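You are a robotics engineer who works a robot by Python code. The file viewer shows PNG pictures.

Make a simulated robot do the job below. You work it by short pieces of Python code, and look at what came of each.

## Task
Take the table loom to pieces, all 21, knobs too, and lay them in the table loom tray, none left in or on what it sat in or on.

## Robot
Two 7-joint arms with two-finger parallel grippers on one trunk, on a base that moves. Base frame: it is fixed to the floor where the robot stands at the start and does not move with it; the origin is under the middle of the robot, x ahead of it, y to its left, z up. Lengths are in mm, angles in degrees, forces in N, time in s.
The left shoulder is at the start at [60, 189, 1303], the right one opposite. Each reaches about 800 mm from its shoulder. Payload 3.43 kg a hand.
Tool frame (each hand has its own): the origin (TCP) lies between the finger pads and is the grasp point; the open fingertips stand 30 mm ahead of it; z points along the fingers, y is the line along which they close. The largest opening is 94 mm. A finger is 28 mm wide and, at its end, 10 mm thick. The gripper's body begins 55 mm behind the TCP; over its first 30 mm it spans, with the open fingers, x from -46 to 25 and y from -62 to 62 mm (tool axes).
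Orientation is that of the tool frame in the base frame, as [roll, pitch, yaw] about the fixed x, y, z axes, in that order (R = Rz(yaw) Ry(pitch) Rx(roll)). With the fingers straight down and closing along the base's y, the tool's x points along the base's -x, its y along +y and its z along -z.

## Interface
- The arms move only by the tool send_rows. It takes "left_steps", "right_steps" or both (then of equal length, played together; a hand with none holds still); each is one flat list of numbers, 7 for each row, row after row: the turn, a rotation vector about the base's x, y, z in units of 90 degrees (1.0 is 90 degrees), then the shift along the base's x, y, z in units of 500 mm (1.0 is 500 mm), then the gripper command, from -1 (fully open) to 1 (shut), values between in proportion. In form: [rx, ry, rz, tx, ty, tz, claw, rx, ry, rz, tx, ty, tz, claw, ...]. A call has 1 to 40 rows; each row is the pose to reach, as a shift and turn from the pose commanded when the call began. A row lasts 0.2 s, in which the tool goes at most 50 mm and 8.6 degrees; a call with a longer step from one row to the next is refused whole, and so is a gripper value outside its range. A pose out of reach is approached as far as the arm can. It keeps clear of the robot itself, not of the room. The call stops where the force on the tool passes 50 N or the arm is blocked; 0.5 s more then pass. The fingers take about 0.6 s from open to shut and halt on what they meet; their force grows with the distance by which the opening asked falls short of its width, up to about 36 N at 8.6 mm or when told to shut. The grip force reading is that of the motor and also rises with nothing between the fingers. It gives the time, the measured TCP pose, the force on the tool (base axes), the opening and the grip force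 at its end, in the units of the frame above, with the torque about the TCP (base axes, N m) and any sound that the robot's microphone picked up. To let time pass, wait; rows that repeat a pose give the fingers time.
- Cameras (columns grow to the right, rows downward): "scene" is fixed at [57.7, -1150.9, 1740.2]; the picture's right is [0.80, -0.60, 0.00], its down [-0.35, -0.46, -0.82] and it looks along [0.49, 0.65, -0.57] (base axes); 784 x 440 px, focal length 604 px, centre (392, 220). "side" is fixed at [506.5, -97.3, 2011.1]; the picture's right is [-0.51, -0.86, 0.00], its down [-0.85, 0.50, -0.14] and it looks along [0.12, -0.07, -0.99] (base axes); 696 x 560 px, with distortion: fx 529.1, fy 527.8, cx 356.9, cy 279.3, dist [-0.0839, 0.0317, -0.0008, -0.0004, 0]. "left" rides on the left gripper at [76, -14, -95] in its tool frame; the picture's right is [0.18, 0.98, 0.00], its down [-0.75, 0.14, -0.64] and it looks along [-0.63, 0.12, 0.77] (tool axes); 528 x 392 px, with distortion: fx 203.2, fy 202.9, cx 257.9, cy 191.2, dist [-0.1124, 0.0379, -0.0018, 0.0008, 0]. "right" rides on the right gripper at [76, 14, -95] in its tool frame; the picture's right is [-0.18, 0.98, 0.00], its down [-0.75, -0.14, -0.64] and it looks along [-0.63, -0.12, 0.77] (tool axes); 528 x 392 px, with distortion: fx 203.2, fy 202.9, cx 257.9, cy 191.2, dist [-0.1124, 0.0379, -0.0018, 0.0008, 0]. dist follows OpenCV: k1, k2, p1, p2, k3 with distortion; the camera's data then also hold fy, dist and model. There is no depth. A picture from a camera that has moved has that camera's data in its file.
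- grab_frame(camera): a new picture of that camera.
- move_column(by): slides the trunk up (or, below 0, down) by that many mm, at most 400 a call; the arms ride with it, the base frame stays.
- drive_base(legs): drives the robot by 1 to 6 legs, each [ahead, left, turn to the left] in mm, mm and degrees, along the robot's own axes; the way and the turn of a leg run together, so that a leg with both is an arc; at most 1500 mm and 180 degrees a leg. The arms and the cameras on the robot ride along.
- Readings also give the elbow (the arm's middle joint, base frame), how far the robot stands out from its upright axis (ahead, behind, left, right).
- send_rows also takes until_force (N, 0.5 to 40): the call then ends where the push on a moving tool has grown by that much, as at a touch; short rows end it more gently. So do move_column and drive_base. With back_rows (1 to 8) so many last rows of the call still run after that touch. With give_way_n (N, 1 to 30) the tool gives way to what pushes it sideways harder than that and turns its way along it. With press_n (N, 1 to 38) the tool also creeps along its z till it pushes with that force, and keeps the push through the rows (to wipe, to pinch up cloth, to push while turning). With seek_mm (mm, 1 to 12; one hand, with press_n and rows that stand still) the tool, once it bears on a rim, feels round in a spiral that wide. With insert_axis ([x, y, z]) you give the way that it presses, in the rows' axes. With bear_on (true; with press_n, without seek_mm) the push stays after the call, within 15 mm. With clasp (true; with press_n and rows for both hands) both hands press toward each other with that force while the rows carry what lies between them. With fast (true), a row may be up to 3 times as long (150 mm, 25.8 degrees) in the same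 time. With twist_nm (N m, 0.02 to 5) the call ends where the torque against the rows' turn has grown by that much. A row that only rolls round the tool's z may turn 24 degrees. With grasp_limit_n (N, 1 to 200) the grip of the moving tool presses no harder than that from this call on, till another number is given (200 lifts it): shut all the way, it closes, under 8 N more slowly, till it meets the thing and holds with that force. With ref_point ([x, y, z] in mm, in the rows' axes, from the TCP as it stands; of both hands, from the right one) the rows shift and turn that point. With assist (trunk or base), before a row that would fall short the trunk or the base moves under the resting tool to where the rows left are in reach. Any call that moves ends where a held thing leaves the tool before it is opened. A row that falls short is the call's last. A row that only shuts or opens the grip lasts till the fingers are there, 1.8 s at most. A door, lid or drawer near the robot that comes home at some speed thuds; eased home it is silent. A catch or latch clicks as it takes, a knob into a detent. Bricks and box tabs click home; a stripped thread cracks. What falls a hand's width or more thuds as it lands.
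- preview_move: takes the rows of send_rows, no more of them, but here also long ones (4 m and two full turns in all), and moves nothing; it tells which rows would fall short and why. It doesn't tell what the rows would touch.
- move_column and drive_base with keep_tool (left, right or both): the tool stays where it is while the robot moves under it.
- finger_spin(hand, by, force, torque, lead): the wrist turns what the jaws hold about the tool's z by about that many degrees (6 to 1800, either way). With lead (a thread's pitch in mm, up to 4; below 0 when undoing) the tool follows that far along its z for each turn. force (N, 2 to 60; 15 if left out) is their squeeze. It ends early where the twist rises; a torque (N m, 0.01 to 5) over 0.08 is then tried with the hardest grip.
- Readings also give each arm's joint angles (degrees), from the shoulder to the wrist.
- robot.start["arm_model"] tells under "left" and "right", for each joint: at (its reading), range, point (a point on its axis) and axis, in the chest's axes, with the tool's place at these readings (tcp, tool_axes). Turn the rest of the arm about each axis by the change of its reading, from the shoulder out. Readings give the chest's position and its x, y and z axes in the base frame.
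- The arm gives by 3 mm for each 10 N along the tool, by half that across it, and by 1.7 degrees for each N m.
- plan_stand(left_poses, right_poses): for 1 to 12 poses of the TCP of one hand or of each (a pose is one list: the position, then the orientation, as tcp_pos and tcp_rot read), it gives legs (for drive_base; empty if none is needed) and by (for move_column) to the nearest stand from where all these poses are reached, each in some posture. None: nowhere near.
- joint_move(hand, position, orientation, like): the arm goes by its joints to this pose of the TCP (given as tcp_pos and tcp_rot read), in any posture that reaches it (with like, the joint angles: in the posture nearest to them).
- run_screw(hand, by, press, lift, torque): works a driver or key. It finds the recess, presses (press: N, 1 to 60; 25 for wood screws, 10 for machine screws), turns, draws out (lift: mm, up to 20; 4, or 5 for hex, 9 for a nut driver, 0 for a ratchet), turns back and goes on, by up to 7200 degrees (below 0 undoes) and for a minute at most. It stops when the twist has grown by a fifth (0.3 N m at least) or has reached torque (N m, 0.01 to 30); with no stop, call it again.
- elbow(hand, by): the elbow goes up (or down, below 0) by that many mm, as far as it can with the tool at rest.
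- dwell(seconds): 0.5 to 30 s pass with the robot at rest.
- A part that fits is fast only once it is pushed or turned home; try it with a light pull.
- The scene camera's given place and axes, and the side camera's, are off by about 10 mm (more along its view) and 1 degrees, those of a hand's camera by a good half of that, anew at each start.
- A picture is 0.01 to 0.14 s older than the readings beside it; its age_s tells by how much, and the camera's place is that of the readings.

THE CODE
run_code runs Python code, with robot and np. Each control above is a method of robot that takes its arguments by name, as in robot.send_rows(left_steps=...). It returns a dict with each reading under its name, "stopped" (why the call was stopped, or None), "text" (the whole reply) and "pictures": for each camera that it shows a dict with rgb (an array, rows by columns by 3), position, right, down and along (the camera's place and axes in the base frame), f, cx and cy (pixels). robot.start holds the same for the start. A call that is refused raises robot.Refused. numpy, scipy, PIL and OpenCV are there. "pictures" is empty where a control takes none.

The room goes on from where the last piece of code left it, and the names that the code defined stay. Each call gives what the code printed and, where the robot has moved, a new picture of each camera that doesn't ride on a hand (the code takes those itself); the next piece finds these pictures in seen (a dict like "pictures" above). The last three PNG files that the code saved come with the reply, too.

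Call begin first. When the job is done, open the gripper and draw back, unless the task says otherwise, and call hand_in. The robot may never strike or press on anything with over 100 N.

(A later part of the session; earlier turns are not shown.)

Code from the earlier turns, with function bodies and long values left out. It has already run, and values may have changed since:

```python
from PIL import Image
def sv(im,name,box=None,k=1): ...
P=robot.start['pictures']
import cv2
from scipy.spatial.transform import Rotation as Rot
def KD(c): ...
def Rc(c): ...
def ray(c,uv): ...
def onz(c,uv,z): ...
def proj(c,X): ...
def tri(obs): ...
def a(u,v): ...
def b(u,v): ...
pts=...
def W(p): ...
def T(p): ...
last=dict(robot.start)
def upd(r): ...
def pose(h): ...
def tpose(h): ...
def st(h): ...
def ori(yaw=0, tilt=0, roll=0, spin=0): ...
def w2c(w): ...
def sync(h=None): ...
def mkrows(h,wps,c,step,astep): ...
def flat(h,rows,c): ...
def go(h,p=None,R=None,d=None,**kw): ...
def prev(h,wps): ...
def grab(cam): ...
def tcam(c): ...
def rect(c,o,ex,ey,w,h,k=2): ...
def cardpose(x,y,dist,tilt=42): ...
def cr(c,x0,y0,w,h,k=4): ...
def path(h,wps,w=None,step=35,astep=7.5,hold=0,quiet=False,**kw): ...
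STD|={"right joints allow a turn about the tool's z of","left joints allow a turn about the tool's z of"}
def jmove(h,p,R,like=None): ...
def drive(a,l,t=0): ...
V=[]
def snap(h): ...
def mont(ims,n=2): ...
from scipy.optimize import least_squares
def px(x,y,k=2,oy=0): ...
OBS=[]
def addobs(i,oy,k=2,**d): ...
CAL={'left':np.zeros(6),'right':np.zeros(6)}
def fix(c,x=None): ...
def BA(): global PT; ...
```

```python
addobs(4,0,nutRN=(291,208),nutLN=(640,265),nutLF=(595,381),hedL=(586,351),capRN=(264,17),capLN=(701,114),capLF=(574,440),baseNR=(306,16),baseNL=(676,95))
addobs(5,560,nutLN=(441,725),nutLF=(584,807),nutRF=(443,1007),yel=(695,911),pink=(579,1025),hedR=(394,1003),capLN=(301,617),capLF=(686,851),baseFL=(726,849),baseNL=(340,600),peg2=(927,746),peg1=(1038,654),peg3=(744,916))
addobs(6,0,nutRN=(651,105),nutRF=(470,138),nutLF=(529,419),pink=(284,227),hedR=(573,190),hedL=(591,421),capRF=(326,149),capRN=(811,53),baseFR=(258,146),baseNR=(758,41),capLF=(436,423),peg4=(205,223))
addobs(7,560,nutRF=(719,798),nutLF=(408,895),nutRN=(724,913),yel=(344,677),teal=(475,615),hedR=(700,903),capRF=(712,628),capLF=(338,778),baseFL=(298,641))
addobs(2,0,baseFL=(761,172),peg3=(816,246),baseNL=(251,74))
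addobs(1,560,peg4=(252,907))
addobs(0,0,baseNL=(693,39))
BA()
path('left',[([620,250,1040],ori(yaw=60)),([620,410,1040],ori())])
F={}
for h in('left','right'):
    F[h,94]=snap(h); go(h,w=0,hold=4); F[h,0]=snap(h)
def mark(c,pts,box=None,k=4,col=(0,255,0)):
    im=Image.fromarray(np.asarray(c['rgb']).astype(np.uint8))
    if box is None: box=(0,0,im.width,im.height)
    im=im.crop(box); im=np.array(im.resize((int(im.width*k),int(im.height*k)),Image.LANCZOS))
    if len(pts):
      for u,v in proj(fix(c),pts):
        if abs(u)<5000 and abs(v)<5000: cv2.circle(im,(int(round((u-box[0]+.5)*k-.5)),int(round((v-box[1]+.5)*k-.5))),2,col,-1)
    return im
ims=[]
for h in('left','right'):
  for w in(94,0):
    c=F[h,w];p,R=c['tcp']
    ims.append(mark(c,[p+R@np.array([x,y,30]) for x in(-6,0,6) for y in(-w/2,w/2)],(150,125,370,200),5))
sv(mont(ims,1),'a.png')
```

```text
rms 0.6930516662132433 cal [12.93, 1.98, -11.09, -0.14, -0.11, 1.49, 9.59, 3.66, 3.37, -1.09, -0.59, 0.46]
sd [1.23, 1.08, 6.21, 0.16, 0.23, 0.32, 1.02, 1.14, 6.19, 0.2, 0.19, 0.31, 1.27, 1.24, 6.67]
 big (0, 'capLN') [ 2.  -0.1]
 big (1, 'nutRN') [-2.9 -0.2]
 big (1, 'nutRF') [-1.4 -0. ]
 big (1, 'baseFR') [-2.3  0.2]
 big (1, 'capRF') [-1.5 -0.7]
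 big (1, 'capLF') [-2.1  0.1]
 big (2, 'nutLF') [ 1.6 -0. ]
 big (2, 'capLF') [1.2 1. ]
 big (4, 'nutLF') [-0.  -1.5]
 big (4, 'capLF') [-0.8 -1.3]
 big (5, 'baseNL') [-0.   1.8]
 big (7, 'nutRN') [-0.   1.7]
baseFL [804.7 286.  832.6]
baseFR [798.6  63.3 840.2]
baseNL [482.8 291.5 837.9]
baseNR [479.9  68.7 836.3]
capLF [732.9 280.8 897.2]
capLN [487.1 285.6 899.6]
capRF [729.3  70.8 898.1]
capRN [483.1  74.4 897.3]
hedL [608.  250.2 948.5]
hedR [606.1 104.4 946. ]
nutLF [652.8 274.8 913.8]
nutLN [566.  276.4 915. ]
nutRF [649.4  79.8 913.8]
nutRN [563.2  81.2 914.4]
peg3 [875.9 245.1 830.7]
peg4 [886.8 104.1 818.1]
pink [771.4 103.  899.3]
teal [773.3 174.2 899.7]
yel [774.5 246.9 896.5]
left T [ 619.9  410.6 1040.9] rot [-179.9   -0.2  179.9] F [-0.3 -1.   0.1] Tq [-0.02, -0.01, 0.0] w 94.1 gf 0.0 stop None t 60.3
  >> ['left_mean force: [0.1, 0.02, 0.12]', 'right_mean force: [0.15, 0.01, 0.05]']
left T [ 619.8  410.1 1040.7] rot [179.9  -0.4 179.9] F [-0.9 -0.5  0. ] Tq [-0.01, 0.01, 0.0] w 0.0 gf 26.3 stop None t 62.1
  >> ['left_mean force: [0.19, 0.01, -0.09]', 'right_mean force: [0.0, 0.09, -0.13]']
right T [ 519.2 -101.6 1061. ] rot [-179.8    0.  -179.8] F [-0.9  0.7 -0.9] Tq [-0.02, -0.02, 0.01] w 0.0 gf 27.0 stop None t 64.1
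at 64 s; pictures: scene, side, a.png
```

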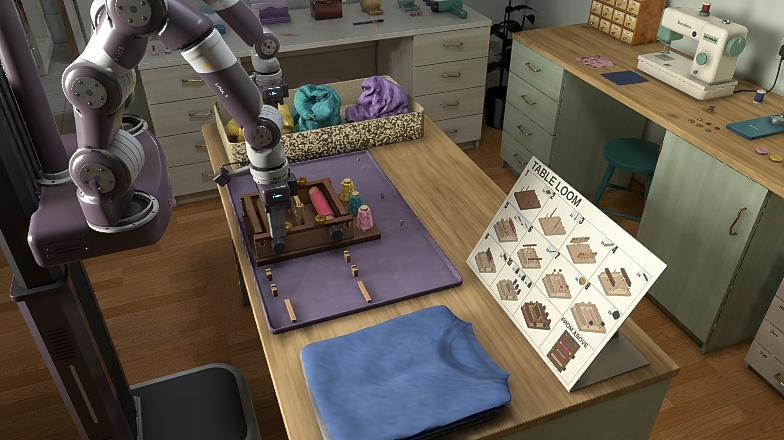

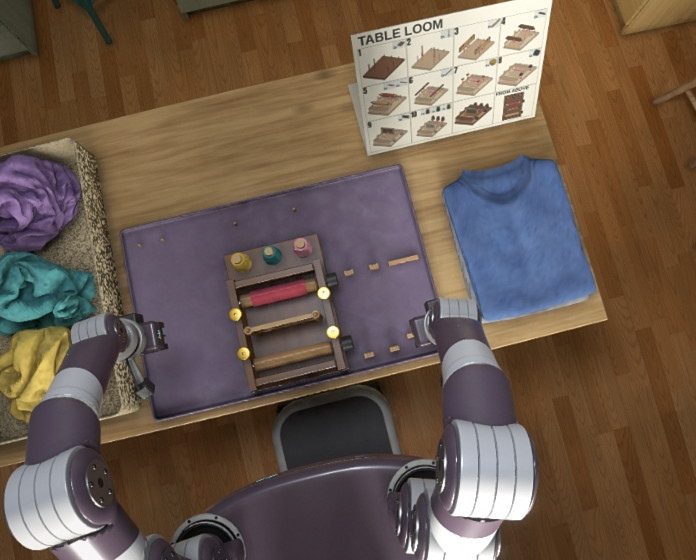

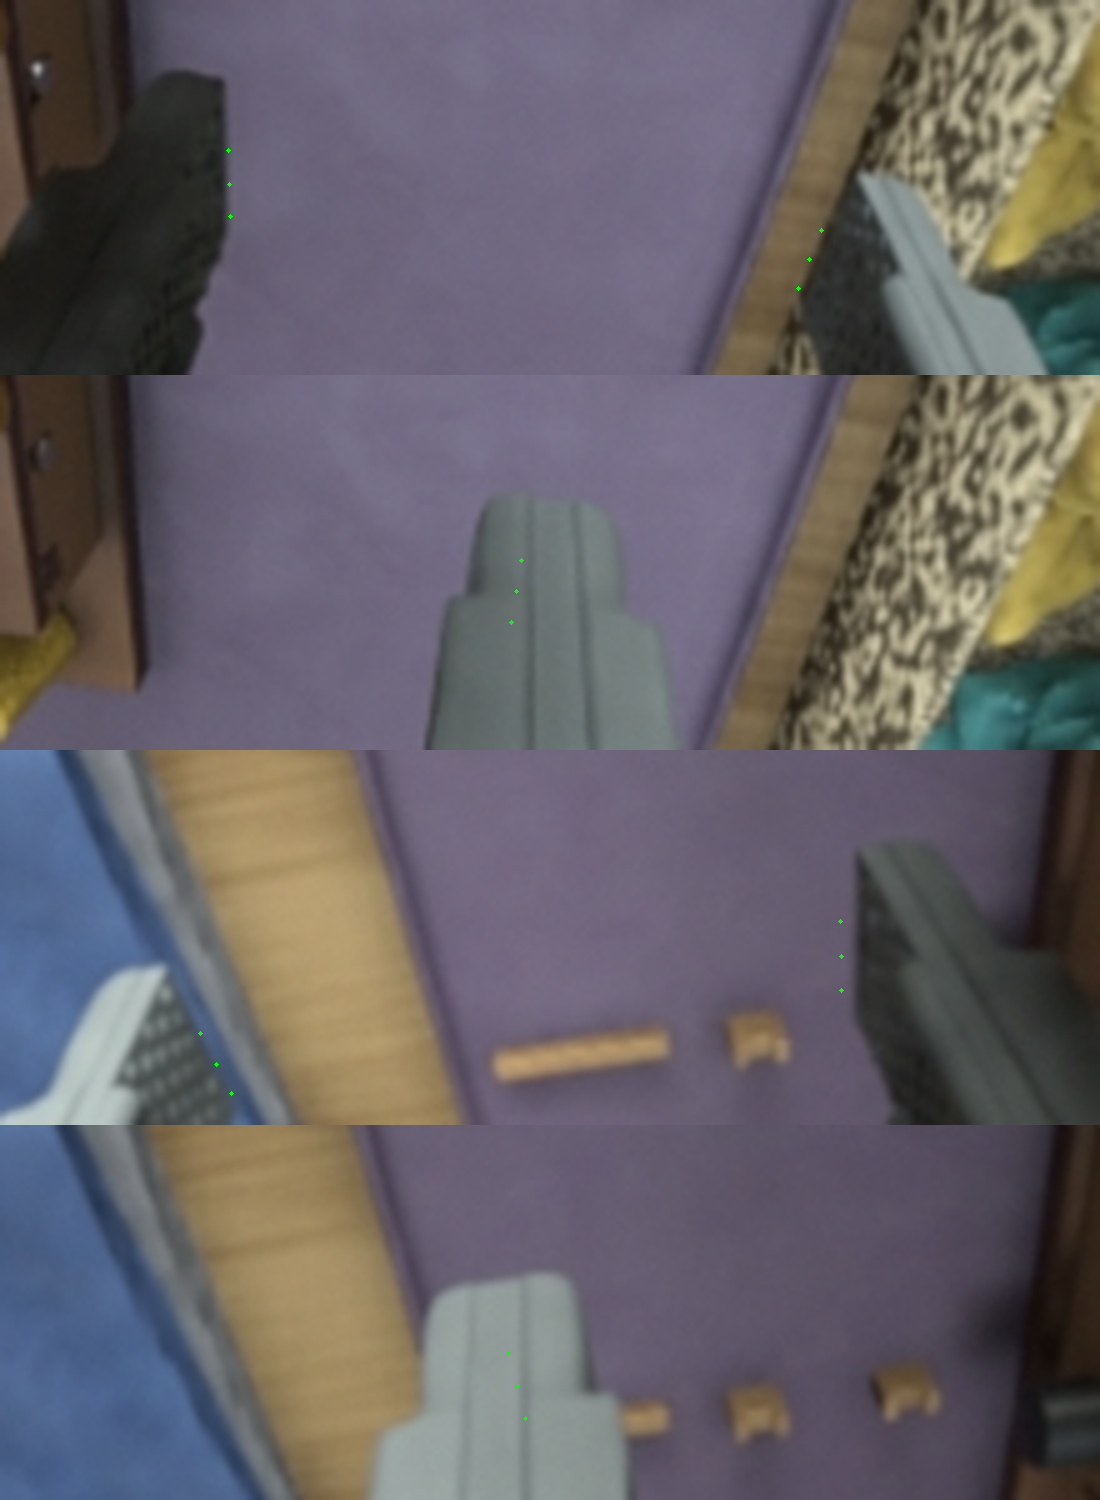

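```python
def q(x,y): return (150+(x+.5)/5-.5,125+(y+.5)/5-.5)
FO=[('left',(14,-47,30),q(224,80)),('left',(-14,-47,30),q(230,225)),('left',(14,47,30),q(858,173)),('left',(-14,47,30),q(798,298)),('left',(14,0,30),q(553,125)),
('right',(14,-47,30),q(165,216)),('right',(-14,-47,30),q(233,355)),('right',(14,47,30),q(857,100)),('right',(-14,47,30),q(857,270)),('right',(14,0,30),q(497,154))]
for c in V:
    p,R=c['tcp']; print(c['hand'],R.T@(c['position']-p),np.round(R.T@c['along'],3).tolist(),c['age_s'])
def BA(sp=1.5,sr=.15,show=True):
    global PT,VE
    names=sorted({n for i,n,uv in OBS if sum(1 for o in OBS if o[1]==n)>1})
    X0=np.array([tri([(V[i],uv) for i,m,uv in OBS if m==n])[0] for n in names])
    ob=[o for o in OBS if o[1] in names]; vs=sorted({o[0] for o in ob}); nv=len(vs)
    def f(x):
        cal={'left':x[:6],'right':x[6:12]};E=x[12:12+6*nv].reshape(-1,6);X=x[12+6*nv:].reshape(-1,3)
        cc={i:fix(V[i],cal[V[i]['hand']]+E[j]) for j,i in enumerate(vs)}
        ff={h:fix(F[h,94],cal[h]) for h in cal}
        return np.concatenate([(proj(cc[i],X[names.index(n)])[0]-uv)/0.5 for i,n,uv in ob]+[(proj(ff[h],ff[h]['tcp'][0]+ff[h]['tcp'][1]@np.array(t))[0]-uv)/.7 for h,t,uv in FO]+[x[:12]/np.array([5,5,5,.6,.6,.6]*2),(E/np.array([sp]*3+[sr]*3)).ravel()])
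    s=least_squares(f,np.r_[np.zeros(12+6*nv),X0.ravel()],loss='soft_l1')
    CAL['left'],CAL['right']=s.x[:6],s.x[6:12]; VE=s.x[12:12+6*nv].reshape(-1,6)
    PT=dict(zip(names,s.x[12+6*nv:].reshape(-1,3)))
    res=s.fun[:2*len(ob)].reshape(-1,2)*.5
    print('rms',np.sqrt((res**2).mean()),'cal',np.round(s.x[:12],2).tolist())
    print('fing',s.fun[2*len(ob):2*len(ob)+20]*.7)
    for j,i in enumerate(vs): print(i,V[i]['tcp'][1]@VE[j,:3],np.round(VE[j,3:],2).tolist())
    for o,e in zip(ob,res):
        if np.linalg.norm(e)>1.3: print(' big',o[:2],e)
    if show:
        for n in names: print(n,PT[n])
BA(sp=3)
```

```text
right [ 76.6  13.8 -94.1] [-0.632, -0.116, 0.766] 0.043
right [ 74.6  16.4 -95.1] [-0.63, -0.119, 0.768] 0.045
right [ 77.5  13.1 -92.1] [-0.631, -0.116, 0.767] 0.033
right [ 75.7  16.  -93.7] [-0.633, -0.116, 0.765] 0.052
left [ 76.2 -12.5 -95. ] [-0.63, 0.12, 0.768] 0.026
left [ 77.3 -13.7 -94.8] [-0.629, 0.118, 0.768] 0.045
left [ 75.3 -14.  -93.6] [-0.631, 0.118, 0.767] 0.049
left [ 77.1 -15.6 -93.3] [-0.632, 0.116, 0.766] 0.035
left [ 76.3 -14.6 -93.8] [-0.63, 0.12, 0.768] 0.04
left [ 77.  -12.4 -95.6] [-0.631, 0.117, 0.767] 0.041
right [ 76.4  14.2 -93.1] [-0.631, -0.118, 0.767] 0.025
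right [ 76.3  14.4 -93.2] [-0.63, -0.119, 0.767] 0.027
rms 0.3569280997043008 cal [7.54, -0.36, -7.8, -0.26, -0.31, 0.52, 4.38, 1.03, 6.65, -1.04, -0.66, -0.56]
fing [ 0.4 -1.2 -0.3  2.  -0.  -0.2 -0.2  3.   0.  -0.5 -0.2 -0.5  0.8  1.4  0.1 -0.5 -0.7 -0.2  0.2  0.3]
0 [1.2 0.7 0.6] [-0.01, 0.03, -0.02]
1 [ 1.8 -0.9  0.1] [0.02, -0.08, -0.04]
2 [0.1 0.9 0.5] [-0.05, -0.01, 0.08]
3 [0.2 1.8 0.1] [-0.01, 0.02, 0.0]
4 [-0.4 -1.  -0.9] [0.01, 0.07, 0.07]
5 [-0.5 -0.5 -0.7] [-0.02, -0.03, -0.12]
6 [-1.5  0.1 -0.3] [0.04, 0.04, 0.02]
7 [-0.7 -1.1  0.6] [-0.04, -0.07, 0.0]
baseFL [795.4 284.9 843.7]
baseFR [793.8  71.2 848.2]
baseNL [487.4 285.  845.2]
baseNR [487.6  71.  844.5]
capLF [727.1 278.8 904.3]
capLN [491.5 279.1 904.5]
capRF [727.3  77.1 904.3]
capRN [490.8  76.5 903.1]
hedL [608.8 247.3 951.8]
hedR [608.5 107.5 950.5]
nutLF [650.9 271.6 919.6]
nutLN [567.7 271.8 919.5]
nutRF [650.7  84.2 919.8]
nutRN [567.6  84.1 919.8]
peg3 [869.6 245.8 836.1]
peg4 [867.  108.9 840.2]
pink [767.3 108.9 905.7]
teal [767.4 177.7 906. ]
yel [767.7 247.  903.6]
at 64 s; pictures: none, as the robot has not moved
```

```python
STD|={'left_mean force','right_mean force'}
for h,p in(('left',[620,400]),('right',[590,-70])):
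    go(h,[*p,890],ori())
    r=go(h,[*p,835],until_force=3,step=5)
    print(r['text'][:200])
    go(h,[*p,960])
```

```text
left T [620.2 400.8 890.2] rot [179.8  -0.3 180. ] F [-0.8  0.3  0.2] Tq [-0.01, 0.01, 0.01] w 0.0 gf 26.0 stop None t 65.6
  >> ["stopped in row 9 (left hand): the force on the tool changed by as much as was asked; the commanded pose now lies on the row's line, as far along as the tool got"]
left T [619.2 401.8 854.9] rot [179.8  -0.2 180. ] F [ 0.8 -1.1 -0.9] Tq [0.04, -0.03, 0.01] w 0.0 gf 26.1 stop stopped in row 9 (left hand): the force on the tool changed by as much as was asked; the commanded pose now lies on the row's line, as far along as the tool got t 67.8
time_s: 67.8
left_tcp_pos: [707.8, 209.4, 854.9]
left_tcp_rot: [179.8, -0.2, 163.5]
left_contact_force: [0.4, -1.3, -0.9]
left_torque: [0.03, -0.04, 0.01]
left_gripper_width: 0.0
left_grasp_force: 26.
left T [619.6 399.5 961.1] rot [179.8  -0.1 179.9] F [-0.2 -0.3 -0.3] Tq [0.03, 0.02, -0.01] w 0.0 gf 26.4 stop None t 69.2
right T [589.3 -71.5 891.4] rot [-179.8   -0.1 -179.9] F [-0.4  0.4  0.8] Tq [-0.01, 0.02, 0.0] w 0.0 gf 26.4 stop None t 70.9
  >> ["stopped in row 9 (right hand): the force on the tool changed by as much as was asked; the commanded pose now lies on the row's line, as far along as the tool got"]
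right T [589.7 -71.4 855.1] rot [-179.8    0.  -179.8] F [-0.2 -0.2  0. ] Tq [-0.02, -0.02, 0.02] w 0.0 gf 27.0 stop stopped in row 9 (right hand): the force on the tool changed by as much as was asked; the commanded pose now lies on the row's line, as far along as the tool got t 73.2
time_s: 73.2
left_tcp_pos: [707.6, 207.1, 961.0]
left_tcp_rot: [179.8, -0.2, 163.4]
left_contact_force: [-0.6, 0.4, -0.3]
left_torque: [0.01, -0.01, -0.04]
left_gripper_width: 0.0
left_grasp_force: 26
right T [588.3 -70.2 959. ] rot [-179.6    0.1 -179.9] F [-0.8 -0.   0.1] Tq [-0.03, -0.02, 0.01] w 0.0 gf 26.7 stop None t 74.2
at 74 s; pictures: scene, side
```

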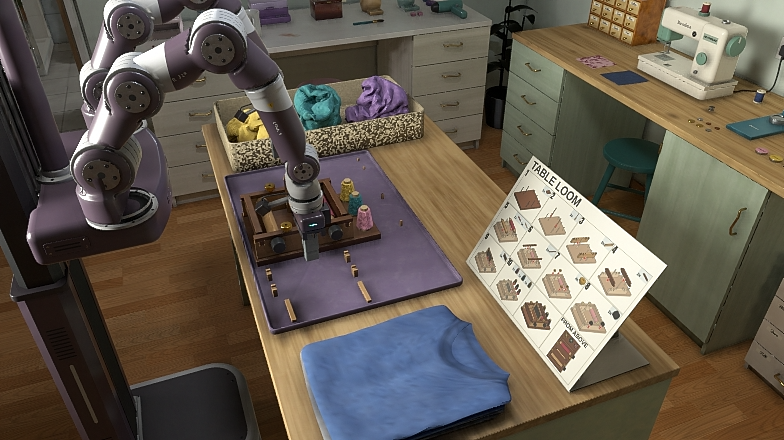

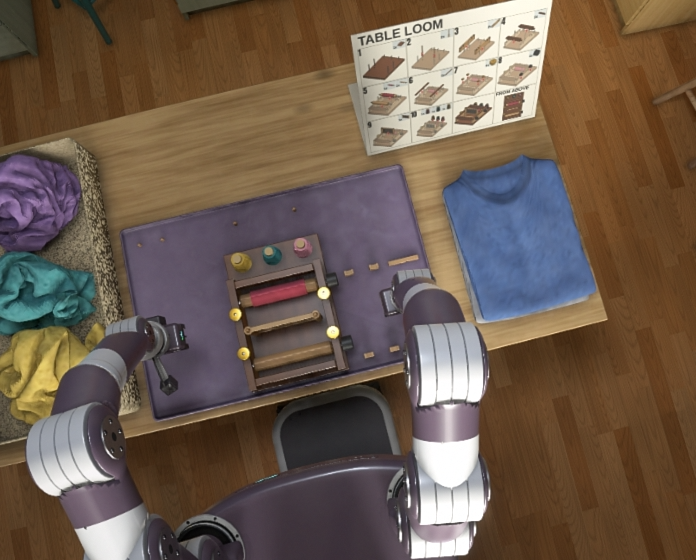

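```python
STD|={"stopped in row 9 (right hand)"}
go('right',[608,84,975],ori(yaw=0),quiet=True)
go('right',[515,84,975],ori(yaw=0),quiet=True)
go('right',[515,84,945],quiet=True)
go('right',[515,84,920],until_force=2.5,step=5)
go('right',[515,84,975],quiet=True)
go('right',[560,-30,975],ori(yaw=90),w=94,quiet=True)
go('right',[556,5,915],ori(yaw=90,tilt=25)); k1=snap('right')
go('right',[672,5,915],ori(yaw=90,tilt=25)); k2=snap('right')
sv(np.rot90(k1['rgb'][:280],2),'a.png',k=2.5);sv(np.rot90(k2['rgb'][:280],2),'b.png',k=2.5)
```

```text
>> ["stopped in row 3 (right hand): the force on the tool changed by as much as was asked; the commanded pose now lies on the row's line, as far along as the tool got"]
right T [514.4  85.3 940.7] rot [-179.7   -0.1 -179.9] F [-0.6 -0.1  0.2] Tq [0.04, -0.02, -0.02] w 0.0 gf 26.6 stop stopped in row 3 (right hand): the force on the tool changed by as much as was asked; the commanded pose now lies on the row's line, as far along as the tool got t 78.7
right T [554.9   1.8 913.5] rot [179.6  25.  -90.1] F [ 0.6 -0.5  0.3] Tq [-0.03, -0.01, -0.01] w 93.4 gf 0.0 stop None t 83.8
right T [673.1   4.7 916.7] rot [179.4  25.1 -90.2] F [-0.2 -0.2 -0.4] Tq [0.01, -0.01, 0.02] w 93.4 gf 0.1 stop None t 85.1
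at 85 s; pictures: scene, side, a.png, b.png
```

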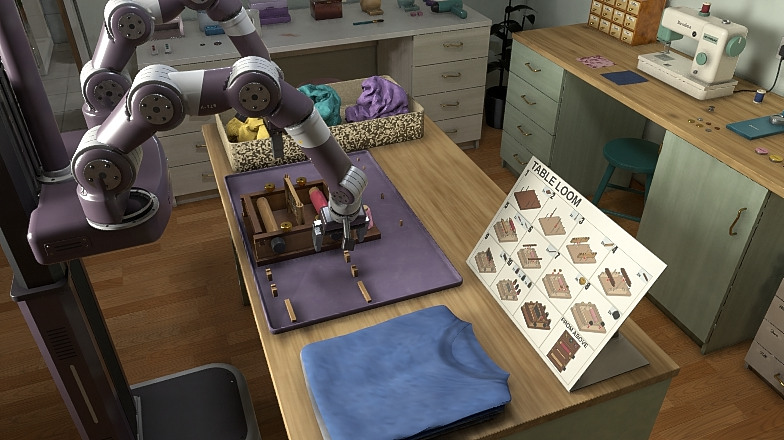

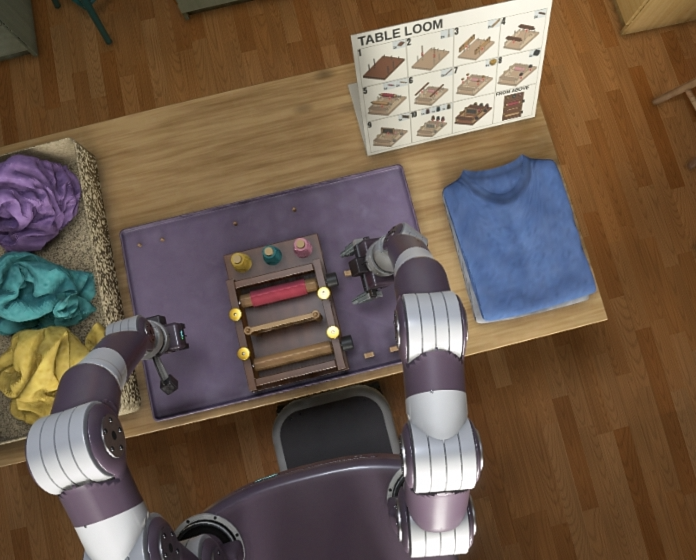

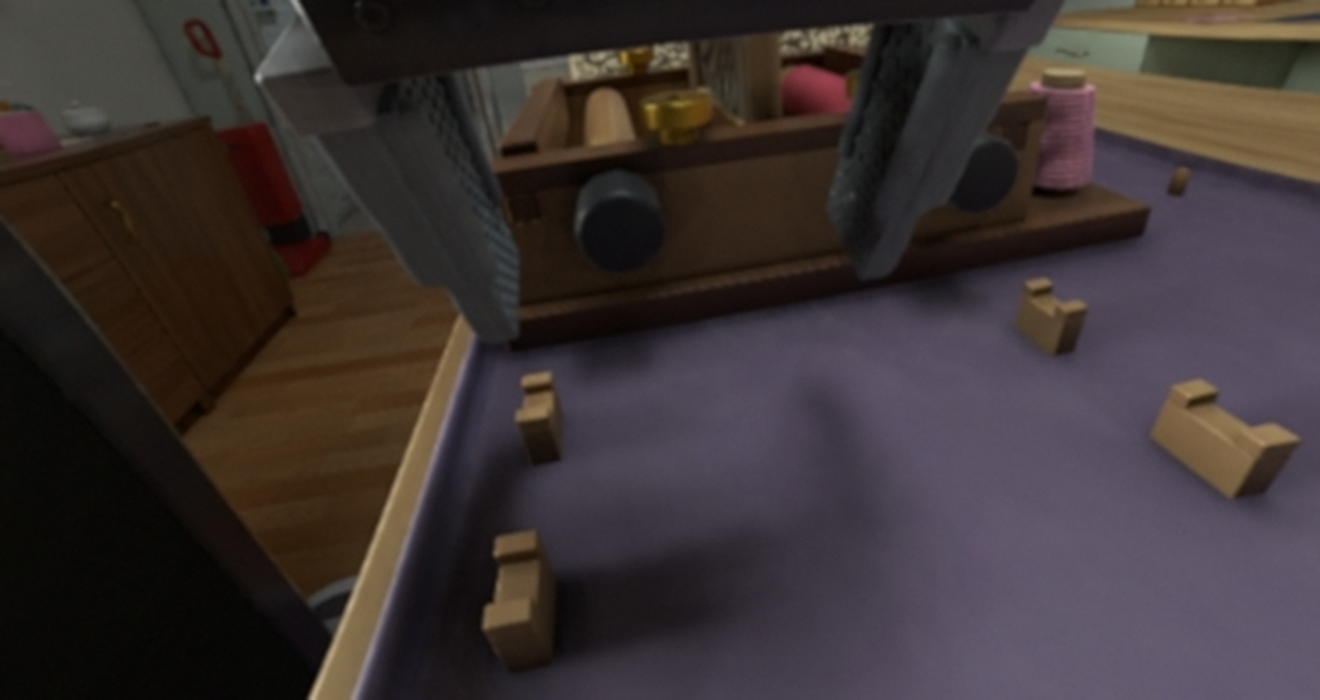

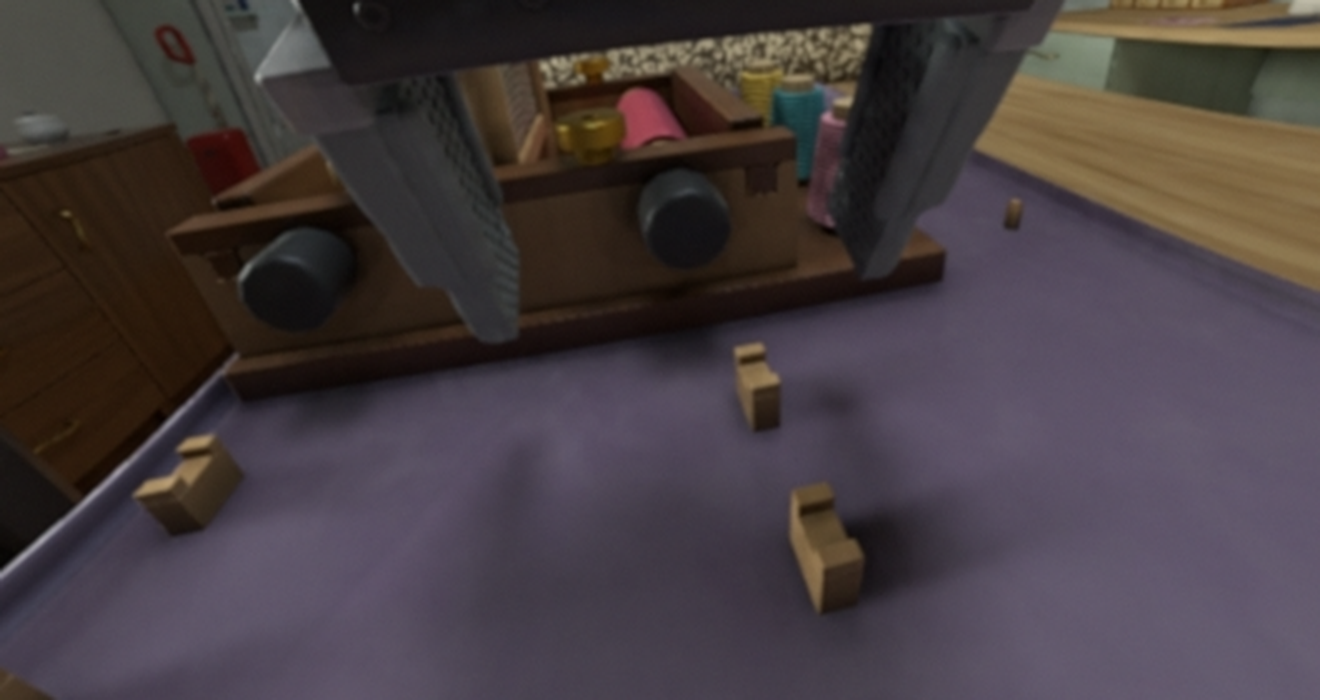

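```python
def addrot(i,k=2.5,H=280,**d):
    for n,(x,y) in d.items():
        u,v=px(x,y,k); OBS.append((i,n,(527-u,H-1-v)))
print(len(V))
addrot(12,capRN=(493,166),baseNRb=(511,348),baseFR=(1150,208),baseFRb=(1145,236),capRF=(1046,97),pink=(1063,74),nutRN=(677,96),knobN=(619,229),knobF=(988,174),peg4=(1182,169),crA=(538,402),crC=(1053,303),crD=(1228,424))
addrot(13,capRN=(168,236),capRF=(795,138),baseFR=(945,251),baseFRb=(942,281),baseNR=(226,373),baseNRb=(241,402),knobN=(283,290),knobF=(686,226),nutRF=(591,116),teal=(797,79),yel=(762,64),peg4=(1015,201),crA=(183,470),crC=(756,373),crD=(826,531))
BA(sp=1.5)
print('crB',onz(fix(V[12]),(527-px(515,585,2.5)[0],279-px(515,585,2.5)[1]),PT['crA'][2]))
```

```text
14
rms 0.5747775818962828 cal [7.19, -0.35, -8.02, -0.27, -0.13, 0.55, 4.0, 1.06, 6.31, -1.04, -0.45, -0.54]
fing [ 0.4 -1.1 -0.3  2.1 -0.  -0.2 -0.1  3.1 -0.  -0.4 -0.1 -0.5  0.8  1.5  0.1 -0.5 -0.6 -0.1  0.2  0.3]
0 [1.  0.5 0.8] [-0.02, -0.03, -0.04]
1 [ 1.6 -1.   0.4] [0.01, -0.1, 0.02]
2 [0.3 0.8 0.6] [-0.07, -0.03, 0.09]
3 [ 0.2  1.4 -0.2] [0.03, 0.06, -0.04]
4 [-0.3 -1.1 -0.6] [0.03, 0.1, 0.08]
5 [-0.4 -0.5 -0.4] [-0.0, -0.04, -0.12]
6 [-1.3 -0.1 -0.2] [0.03, 0.06, 0.03]
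7 [-0.4 -0.9  0.5] [-0.07, -0.08, -0.02]
12 [-0.1  0.   0.1] [0.09, 0.05, -0.09]
13 [-0.2  0.9 -1.4] [-0.08, 0.01, 0.08]
 big (3, 'baseFR') [-0.3 -1.3]
 big (12, 'capRN') [ 5.4 -2.9]
 big (13, 'capRN') [-0.3  1.4]
baseFL [796.1 285.1 842.6]
baseFR [796.2  69.8 843. ]
baseFRb [794.4  66.4 829.1]
baseNL [486.8 285.4 844.4]
baseNR [486.6  70.1 842.5]
baseNRb [485.2  70.5 827.1]
capLF [727.5 278.9 903.4]
capLN [491.2 279.3 904.2]
capRF [727.5  76.6 903. ]
capRN [490.5  76.  903.1]
crA [503.6  21.7 840.6]
crC [692.3  20.3 841.2]
crD [692.4 -37.6 841.3]
hedL [608.9 247.2 951.5]
hedR [608.6 107.2 950. ]
knobF [677.6  48.2 885.3]
knobN [538.2  52.  883.8]
nutLF [651.1 271.6 918.9]
nutLN [567.6 271.8 919.1]
nutRF [650.8  83.9 919.5]
nutRN [567.2  83.8 919.8]
peg3 [869.8 246.  835.8]
peg4 [866.5 107.9 840.5]
pink [767.7 108.6 904.9]
teal [767.9 177.6 905.2]
yel [768.1 246.9 903.4]
crB [502.7 -36.7 840.6]
at 85 s; pictures: none, as the robot has not moved
```

```python
go('right',[640,-60,1000],ori(yaw=90),quiet=True)
go('right',[560,-200,1050],ori(),quiet=True)
go('left',[560,440,1050],ori(),w=94,quiet=True)
def calfix(c0,ob):
    c0=tcam(c0)
    def mk(x):
        d=dict(c0); d['position']=c0['position']+x[:3]; d['right'],d['down'],d['along']=(Rot.from_rotvec(np.radians(x[3:])).as_matrix()@Rc(c0)).T; return d
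    s=least_squares(lambda x:np.r_[np.concatenate([(proj(mk(x),PT[n])[0]-uv)/.4 for n,uv in ob]),x/np.array([12,12,15,1,1,1])],np.zeros(6))
    print(s.x,s.fun*.4); return mk(s.x)
nm={'nutLN':'nutLN','nutLF':'nutLF','nutRN':'nutRN','nutRF':'nutRF','yel':'yel','teal':'teal','pink':'pink','baseFR':'baseFR','peg3':'peg3','peg4':'peg4'}
SC=calfix(P['scene'],[(n,a(*pts[n][0])) for n in nm if n!='peg3']+[('knobN',a(234,425)),('knobF',a(466,374)),('capRF',a(534,312))])
SD=calfix(P['side'],[(n,b(*pts[n][1])) for n in nm if n!='peg3']+[('hedL',b(413,542)),('hedR',b(617,493)),('crA',b(777,615)),('crC',b(716,367)),('crD',b(791,349))])
def fixed(n):
    c=dict(SC if n=='scene' else SD); c['rgb']=robot.grab_frame(camera=n)['pictures'][n]['rgb']; return c
def topmap(c,z,u0=440,u1=940,v0=-180,v1=560,k=1.8,grid=50):
    im=rect(fix(c),[u1,v1,z],[0,-1,0],[-1,0,0],v1-v0,u1-u0,k)
    if grid:
        for u in range(int(np.ceil(u0/grid))*grid,int(u1),grid):
            y=int((u1-u)*k); cv2.putText(im,str(u),(0,y),0,.4,(255,255,255),1)
            for v in range(int(np.ceil(v0/grid))*grid,int(v1),grid):
                cv2.circle(im,(int((v1-v)*k),y),1,(0,255,0),-1)
        for v in range(int(np.ceil(v0/grid))*grid,int(v1),grid): cv2.putText(im,str(v),(int((v1-v)*k)-10,12),0,.4,(255,255,255),1)
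    return im
c=dict(SD);sv(topmap(c,835),'a.png')
for k in ['trayFR','trayNR','trayFL','peg1','peg2','peg3']: print(k,*tri([(SC,a(*pts[k][0])),(SD,b(*pts[k][1]))]))
print('basket',tri([(SC,(425,108)),(SD,(78,142))]),tri([(SC,(228,143)),(SD,(122,410))]))
```

```text
[ 3.1  2.7 -7.7  0.4  0.1 -0.4] [-0.1 -0.5  0.3 -0.2 -0.  -1.   0.3 -0.8 -0.1  1.   0.2  0.1 -0.1 -0.2 -0.1 -0.9 -0.1 -0.1  0.1  1.2  0.3  1.3 -0.8  0.1  0.1  0.1 -0.2  0.2  0.
 -0.2]
[-8.8 -1.4 -2.8 -0.2 -0.6  0. ] [ 0.2 -0.1 -0.2 -0.1  0.1  0.1 -0.3 -0.   0.5  0.6 -0.3 -0.1 -0.1  0.8 -0.6 -1.  -0.1 -0.3  0.1 -0.3  0.2 -0.2 -0.3  0.3  0.3  0.3  0.4  0.2 -0.3
 -0.  -0.1 -0.1 -0.2  0. ]
trayFR [ 910.6 -156.5  835.1] [0.3 0.3]
trayNR [ 472.4 -155.1  831. ] [0.8 0.8]
trayFL [912.7 508.2 836. ] [0.8 0.8]
peg1 [869.5 472.1 835.2] [0.2 0.2]
peg2 [870.1 417.7 834.1] [0. 0.]
peg3 [865.6 245.3 840.8] [0.5 0.5]
basket (array([1110.1,  530.7,  932.4]), array([7.7, 7.7])) (array([507.6, 538.4, 924.5]), array([4.9, 4.9]))
at 91 s; pictures: scene, side, a.png
```

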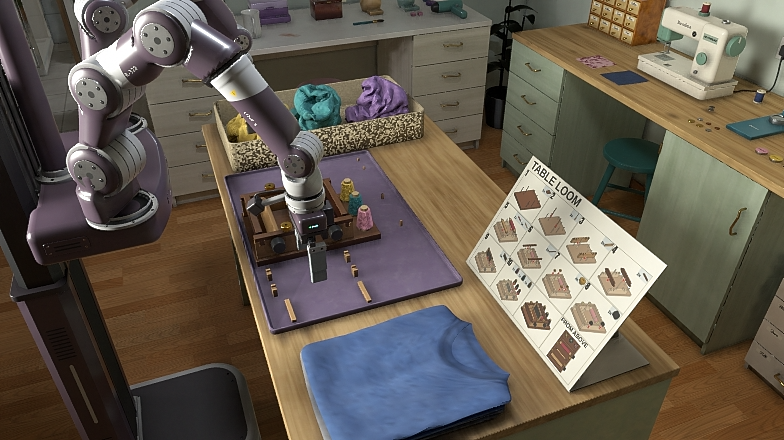

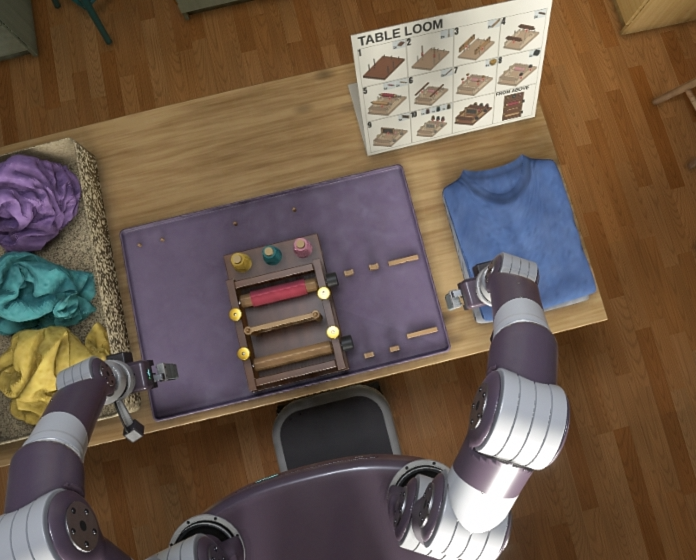

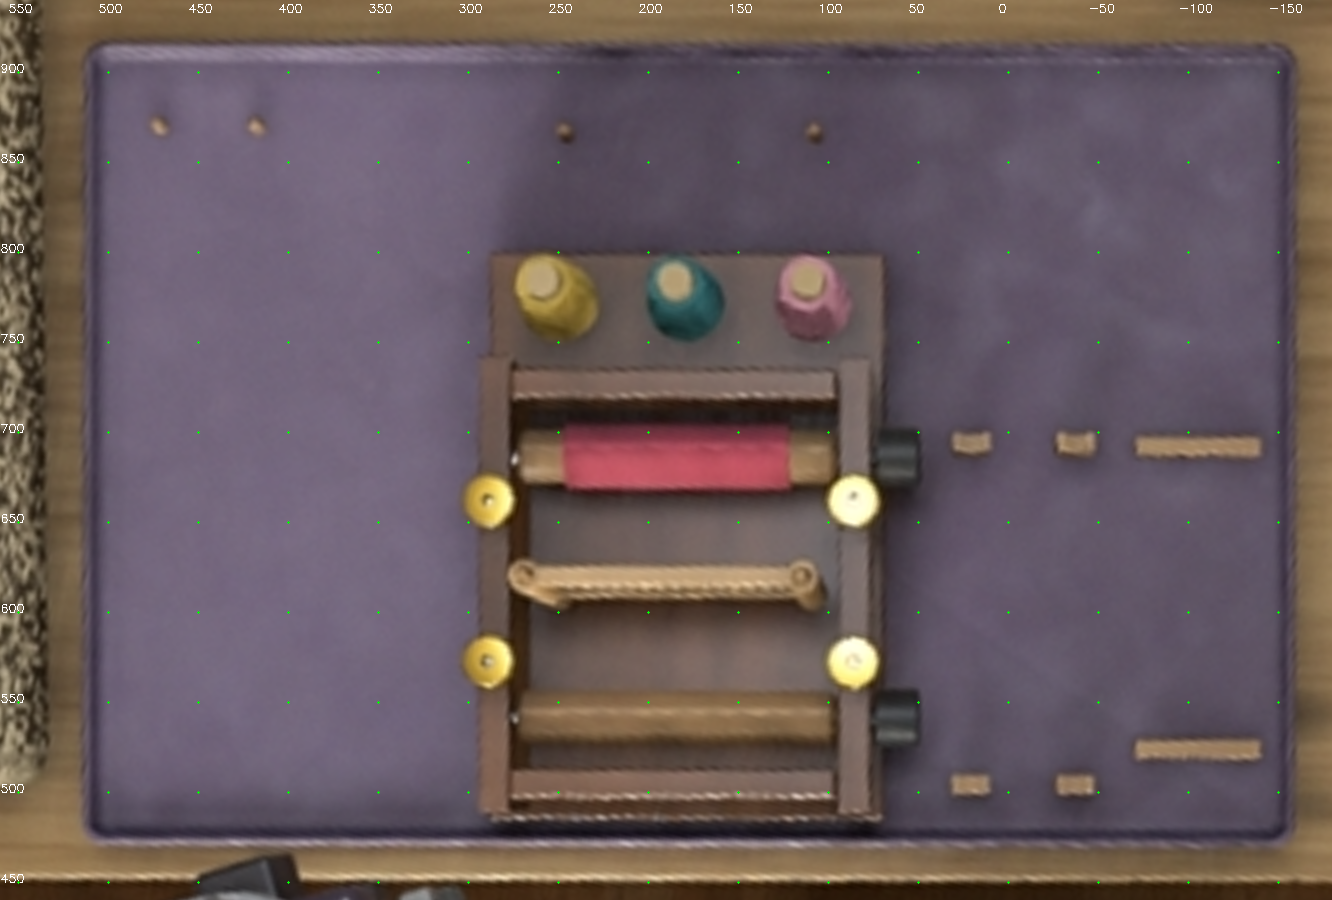

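```python
drive(45,0)
for h,p,y in [('right',[860,-100,890],0),('right',[865,178,940],90),('right',[505,178,905],90),('right',[768,247,980],0),('left',[870,470,900],0),('left',[505,178,905],-90),('left',[600,400,880],0)]:
    print(h,p,end=' ');prev(h,[([p[0],p[1],1000],ori(yaw=y)),(p,ori(yaw=y))])
print(last['chest position'],last['stands out'])
```

```text
None [270.9, 108.0, -16.0] [229.1 180.5   0. ]
right [860, -100, 890] right hand would fall short: row 5, 6, 7 (row 5: joint 6 at its end (1 is at the shoulder); short by 47.0 mm and 0.0 degrees; no clear posture reaches the last pose from here; it does with the base 100.0 mm ahead and 0.0 to the left; it does with the tool turned by [-4.0, -14.0, 0.0] degrees about the base axes; with assist the robot looks for a place from which the rows are in reach)
right [865, 178, 940] right hand would fall short: row 7, 8, 9 (row 7: joint 3, 6 at its end (1 is at the shoulder); short by 30.0 mm and 6.0 degrees; no clear posture reaches the last pose from here; it does with the base 100.0 mm ahead and 0.0 to the left; it does with the tool turned by [-9.0, -29.0, 0.0] degrees about the base axes; with assist the robot looks for a place from which the rows are in reach)
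right [505, 178, 905] every row is in reach
right [768, 247, 980] every row is in reach
left [870, 470, 900] left hand would fall short: row 5, 6, 7 (row 5: joint 6 at its end (1 is at the shoulder); short by 54.0 mm and 0.0 degrees; no clear posture reaches the last pose from here; it does with the base 100.0 mm ahead and 0.0 to the left; it does with the tool turned by [-4.0, -14.0, 0.0] degrees about the base axes; with assist the robot looks for a place from which the rows are in reach)
left [505, 178, 905] every row is in reach
left [600, 400, 880] every row is in reach
[274.0, 105.3, 1207.3] [433.0, 262.0, 318.0, 445.0]
at 93 s; pictures: scene, side
```

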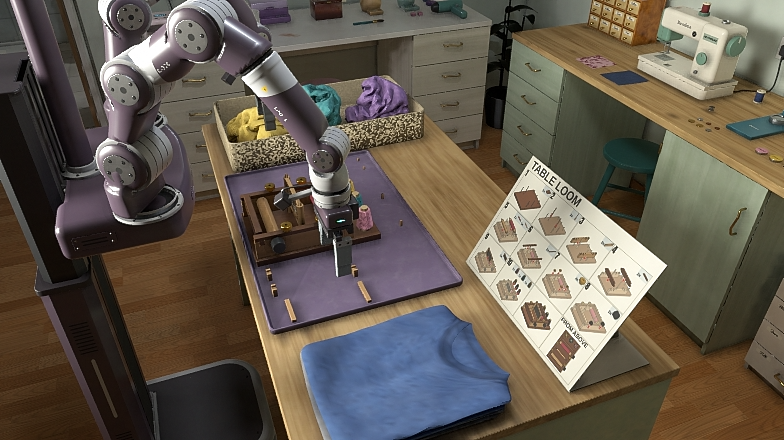

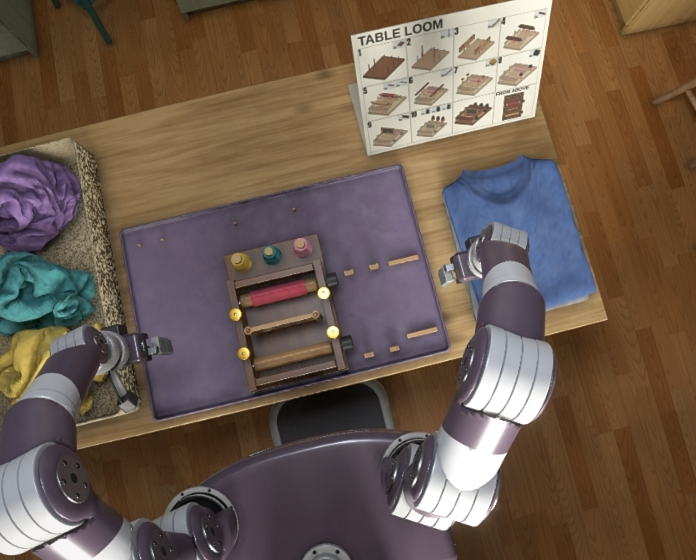

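```python
def grip(h,f=15,w=0,**kw):
    r=go(h,w=w,hold=2,grasp_limit_n=f,**kw); return r
def opn(h,w,**kw): return go(h,w=w,hold=2,**kw)
def view(h,pts=[],name='a.png',k=2.5):
    c=snap(h); sv(np.rot90(mark(c,pts,(0,0,528,280),k),2),name); return c
def mf(h): 
    return T(last[h+'_mean force']) if h+'_mean force' in last else None
go('right',[767.7,108.6,1000],ori(),w=54,quiet=True)
go('right',[767.7,108.6,950],hold=1)
view('right',[PT[n] for n in('pink','teal','yel','capRF','capLF','baseFR')],'a.png')
go('right',[767.7,108.6,895],until_force=5,step=10)
view('right',[PT[n] for n in('pink','teal','yel','capRF','capLF','baseFR')],'b.png')
```

```text
right T [766.1 106.2 951.2] rot [-180.     0.  -179.9] F [ 0.3 -1.   0.9] Tq [0.07, -0.01, 0.02] w 53.6 gf 0.0 stop None t 96.9
right T [765.  106.7 894.5] rot [-180.     0.  -179.9] F [ 0.2 -0.2 -0.2] Tq [-0.0, -0.03, -0.01] w 53.6 gf 0.1 stop None t 99.5
at 100 s; pictures: scene, side, a.png, b.png
```

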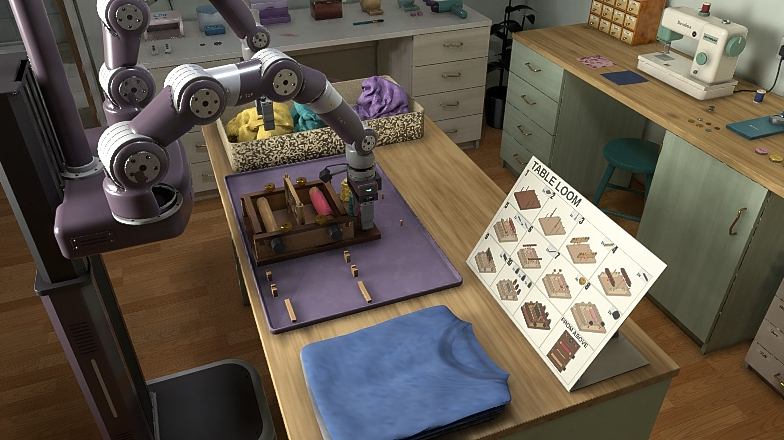

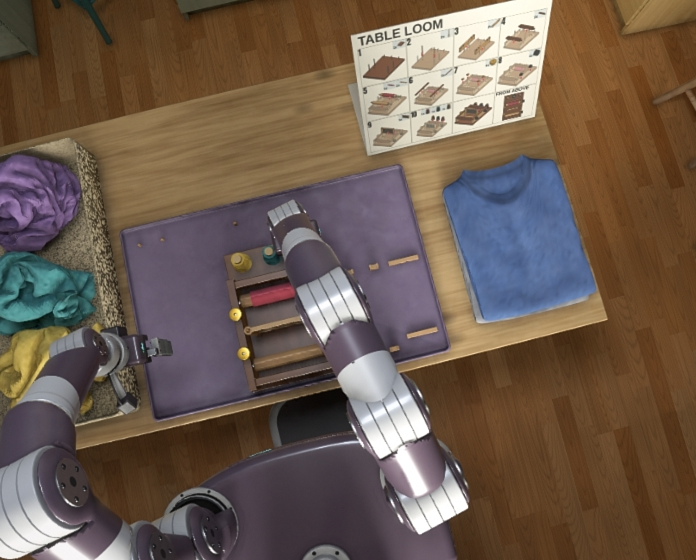

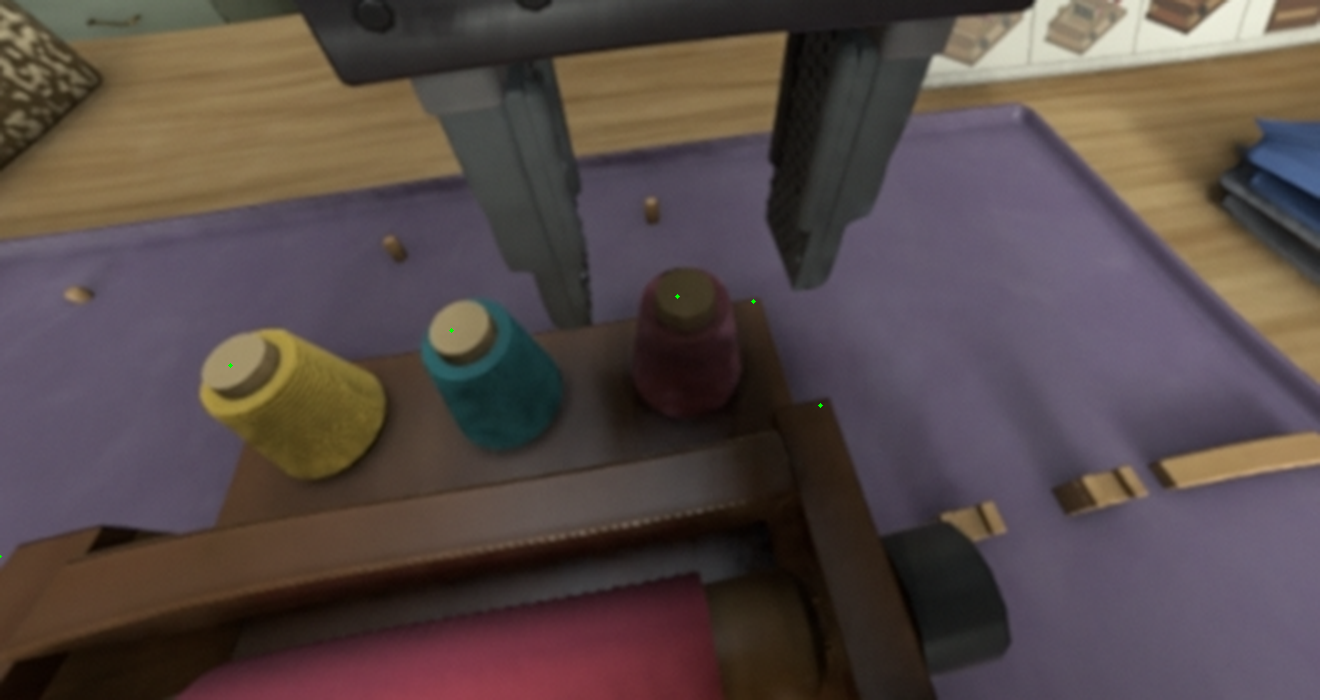

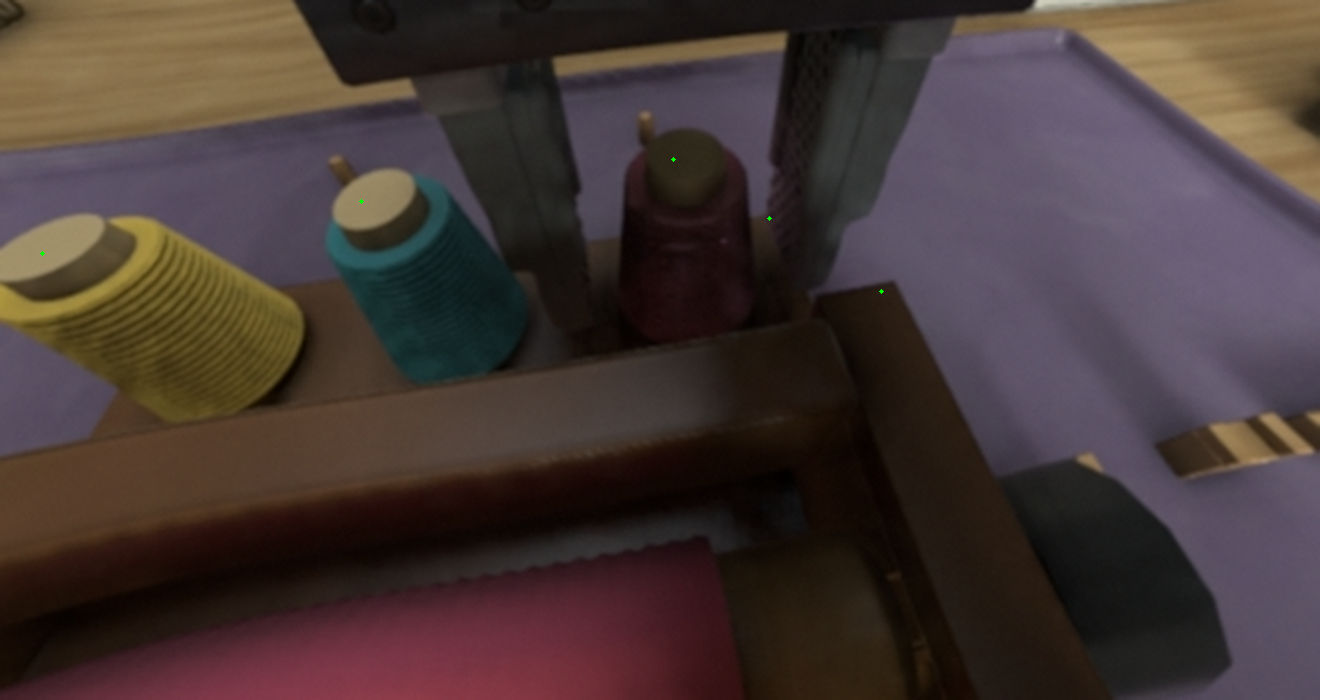

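```python
go('right',d=[1,-0.5,0],quiet=True)
grip('right',14)
go('right',d=[0,0,45],until_force=6,step=8)
view('right',[],'a.png',k=1.8)
```

```text
right T [767.1 107.2 895.4] rot [-179.6   -0.1  180. ] F [-0.5  1.3 -0.2] Tq [0.02, 0.02, -0.01] w 38.2 gf 13.5 stop None t 101.6
right T [767.  107.6 940.3] rot [-179.6   -0.1  180. ] F [-0.   0.4 -0.2] Tq [0.02, -0.04, -0.01] w 38.2 gf 13.4 stop None t 103.9
at 104 s; pictures: scene, side, a.png
```

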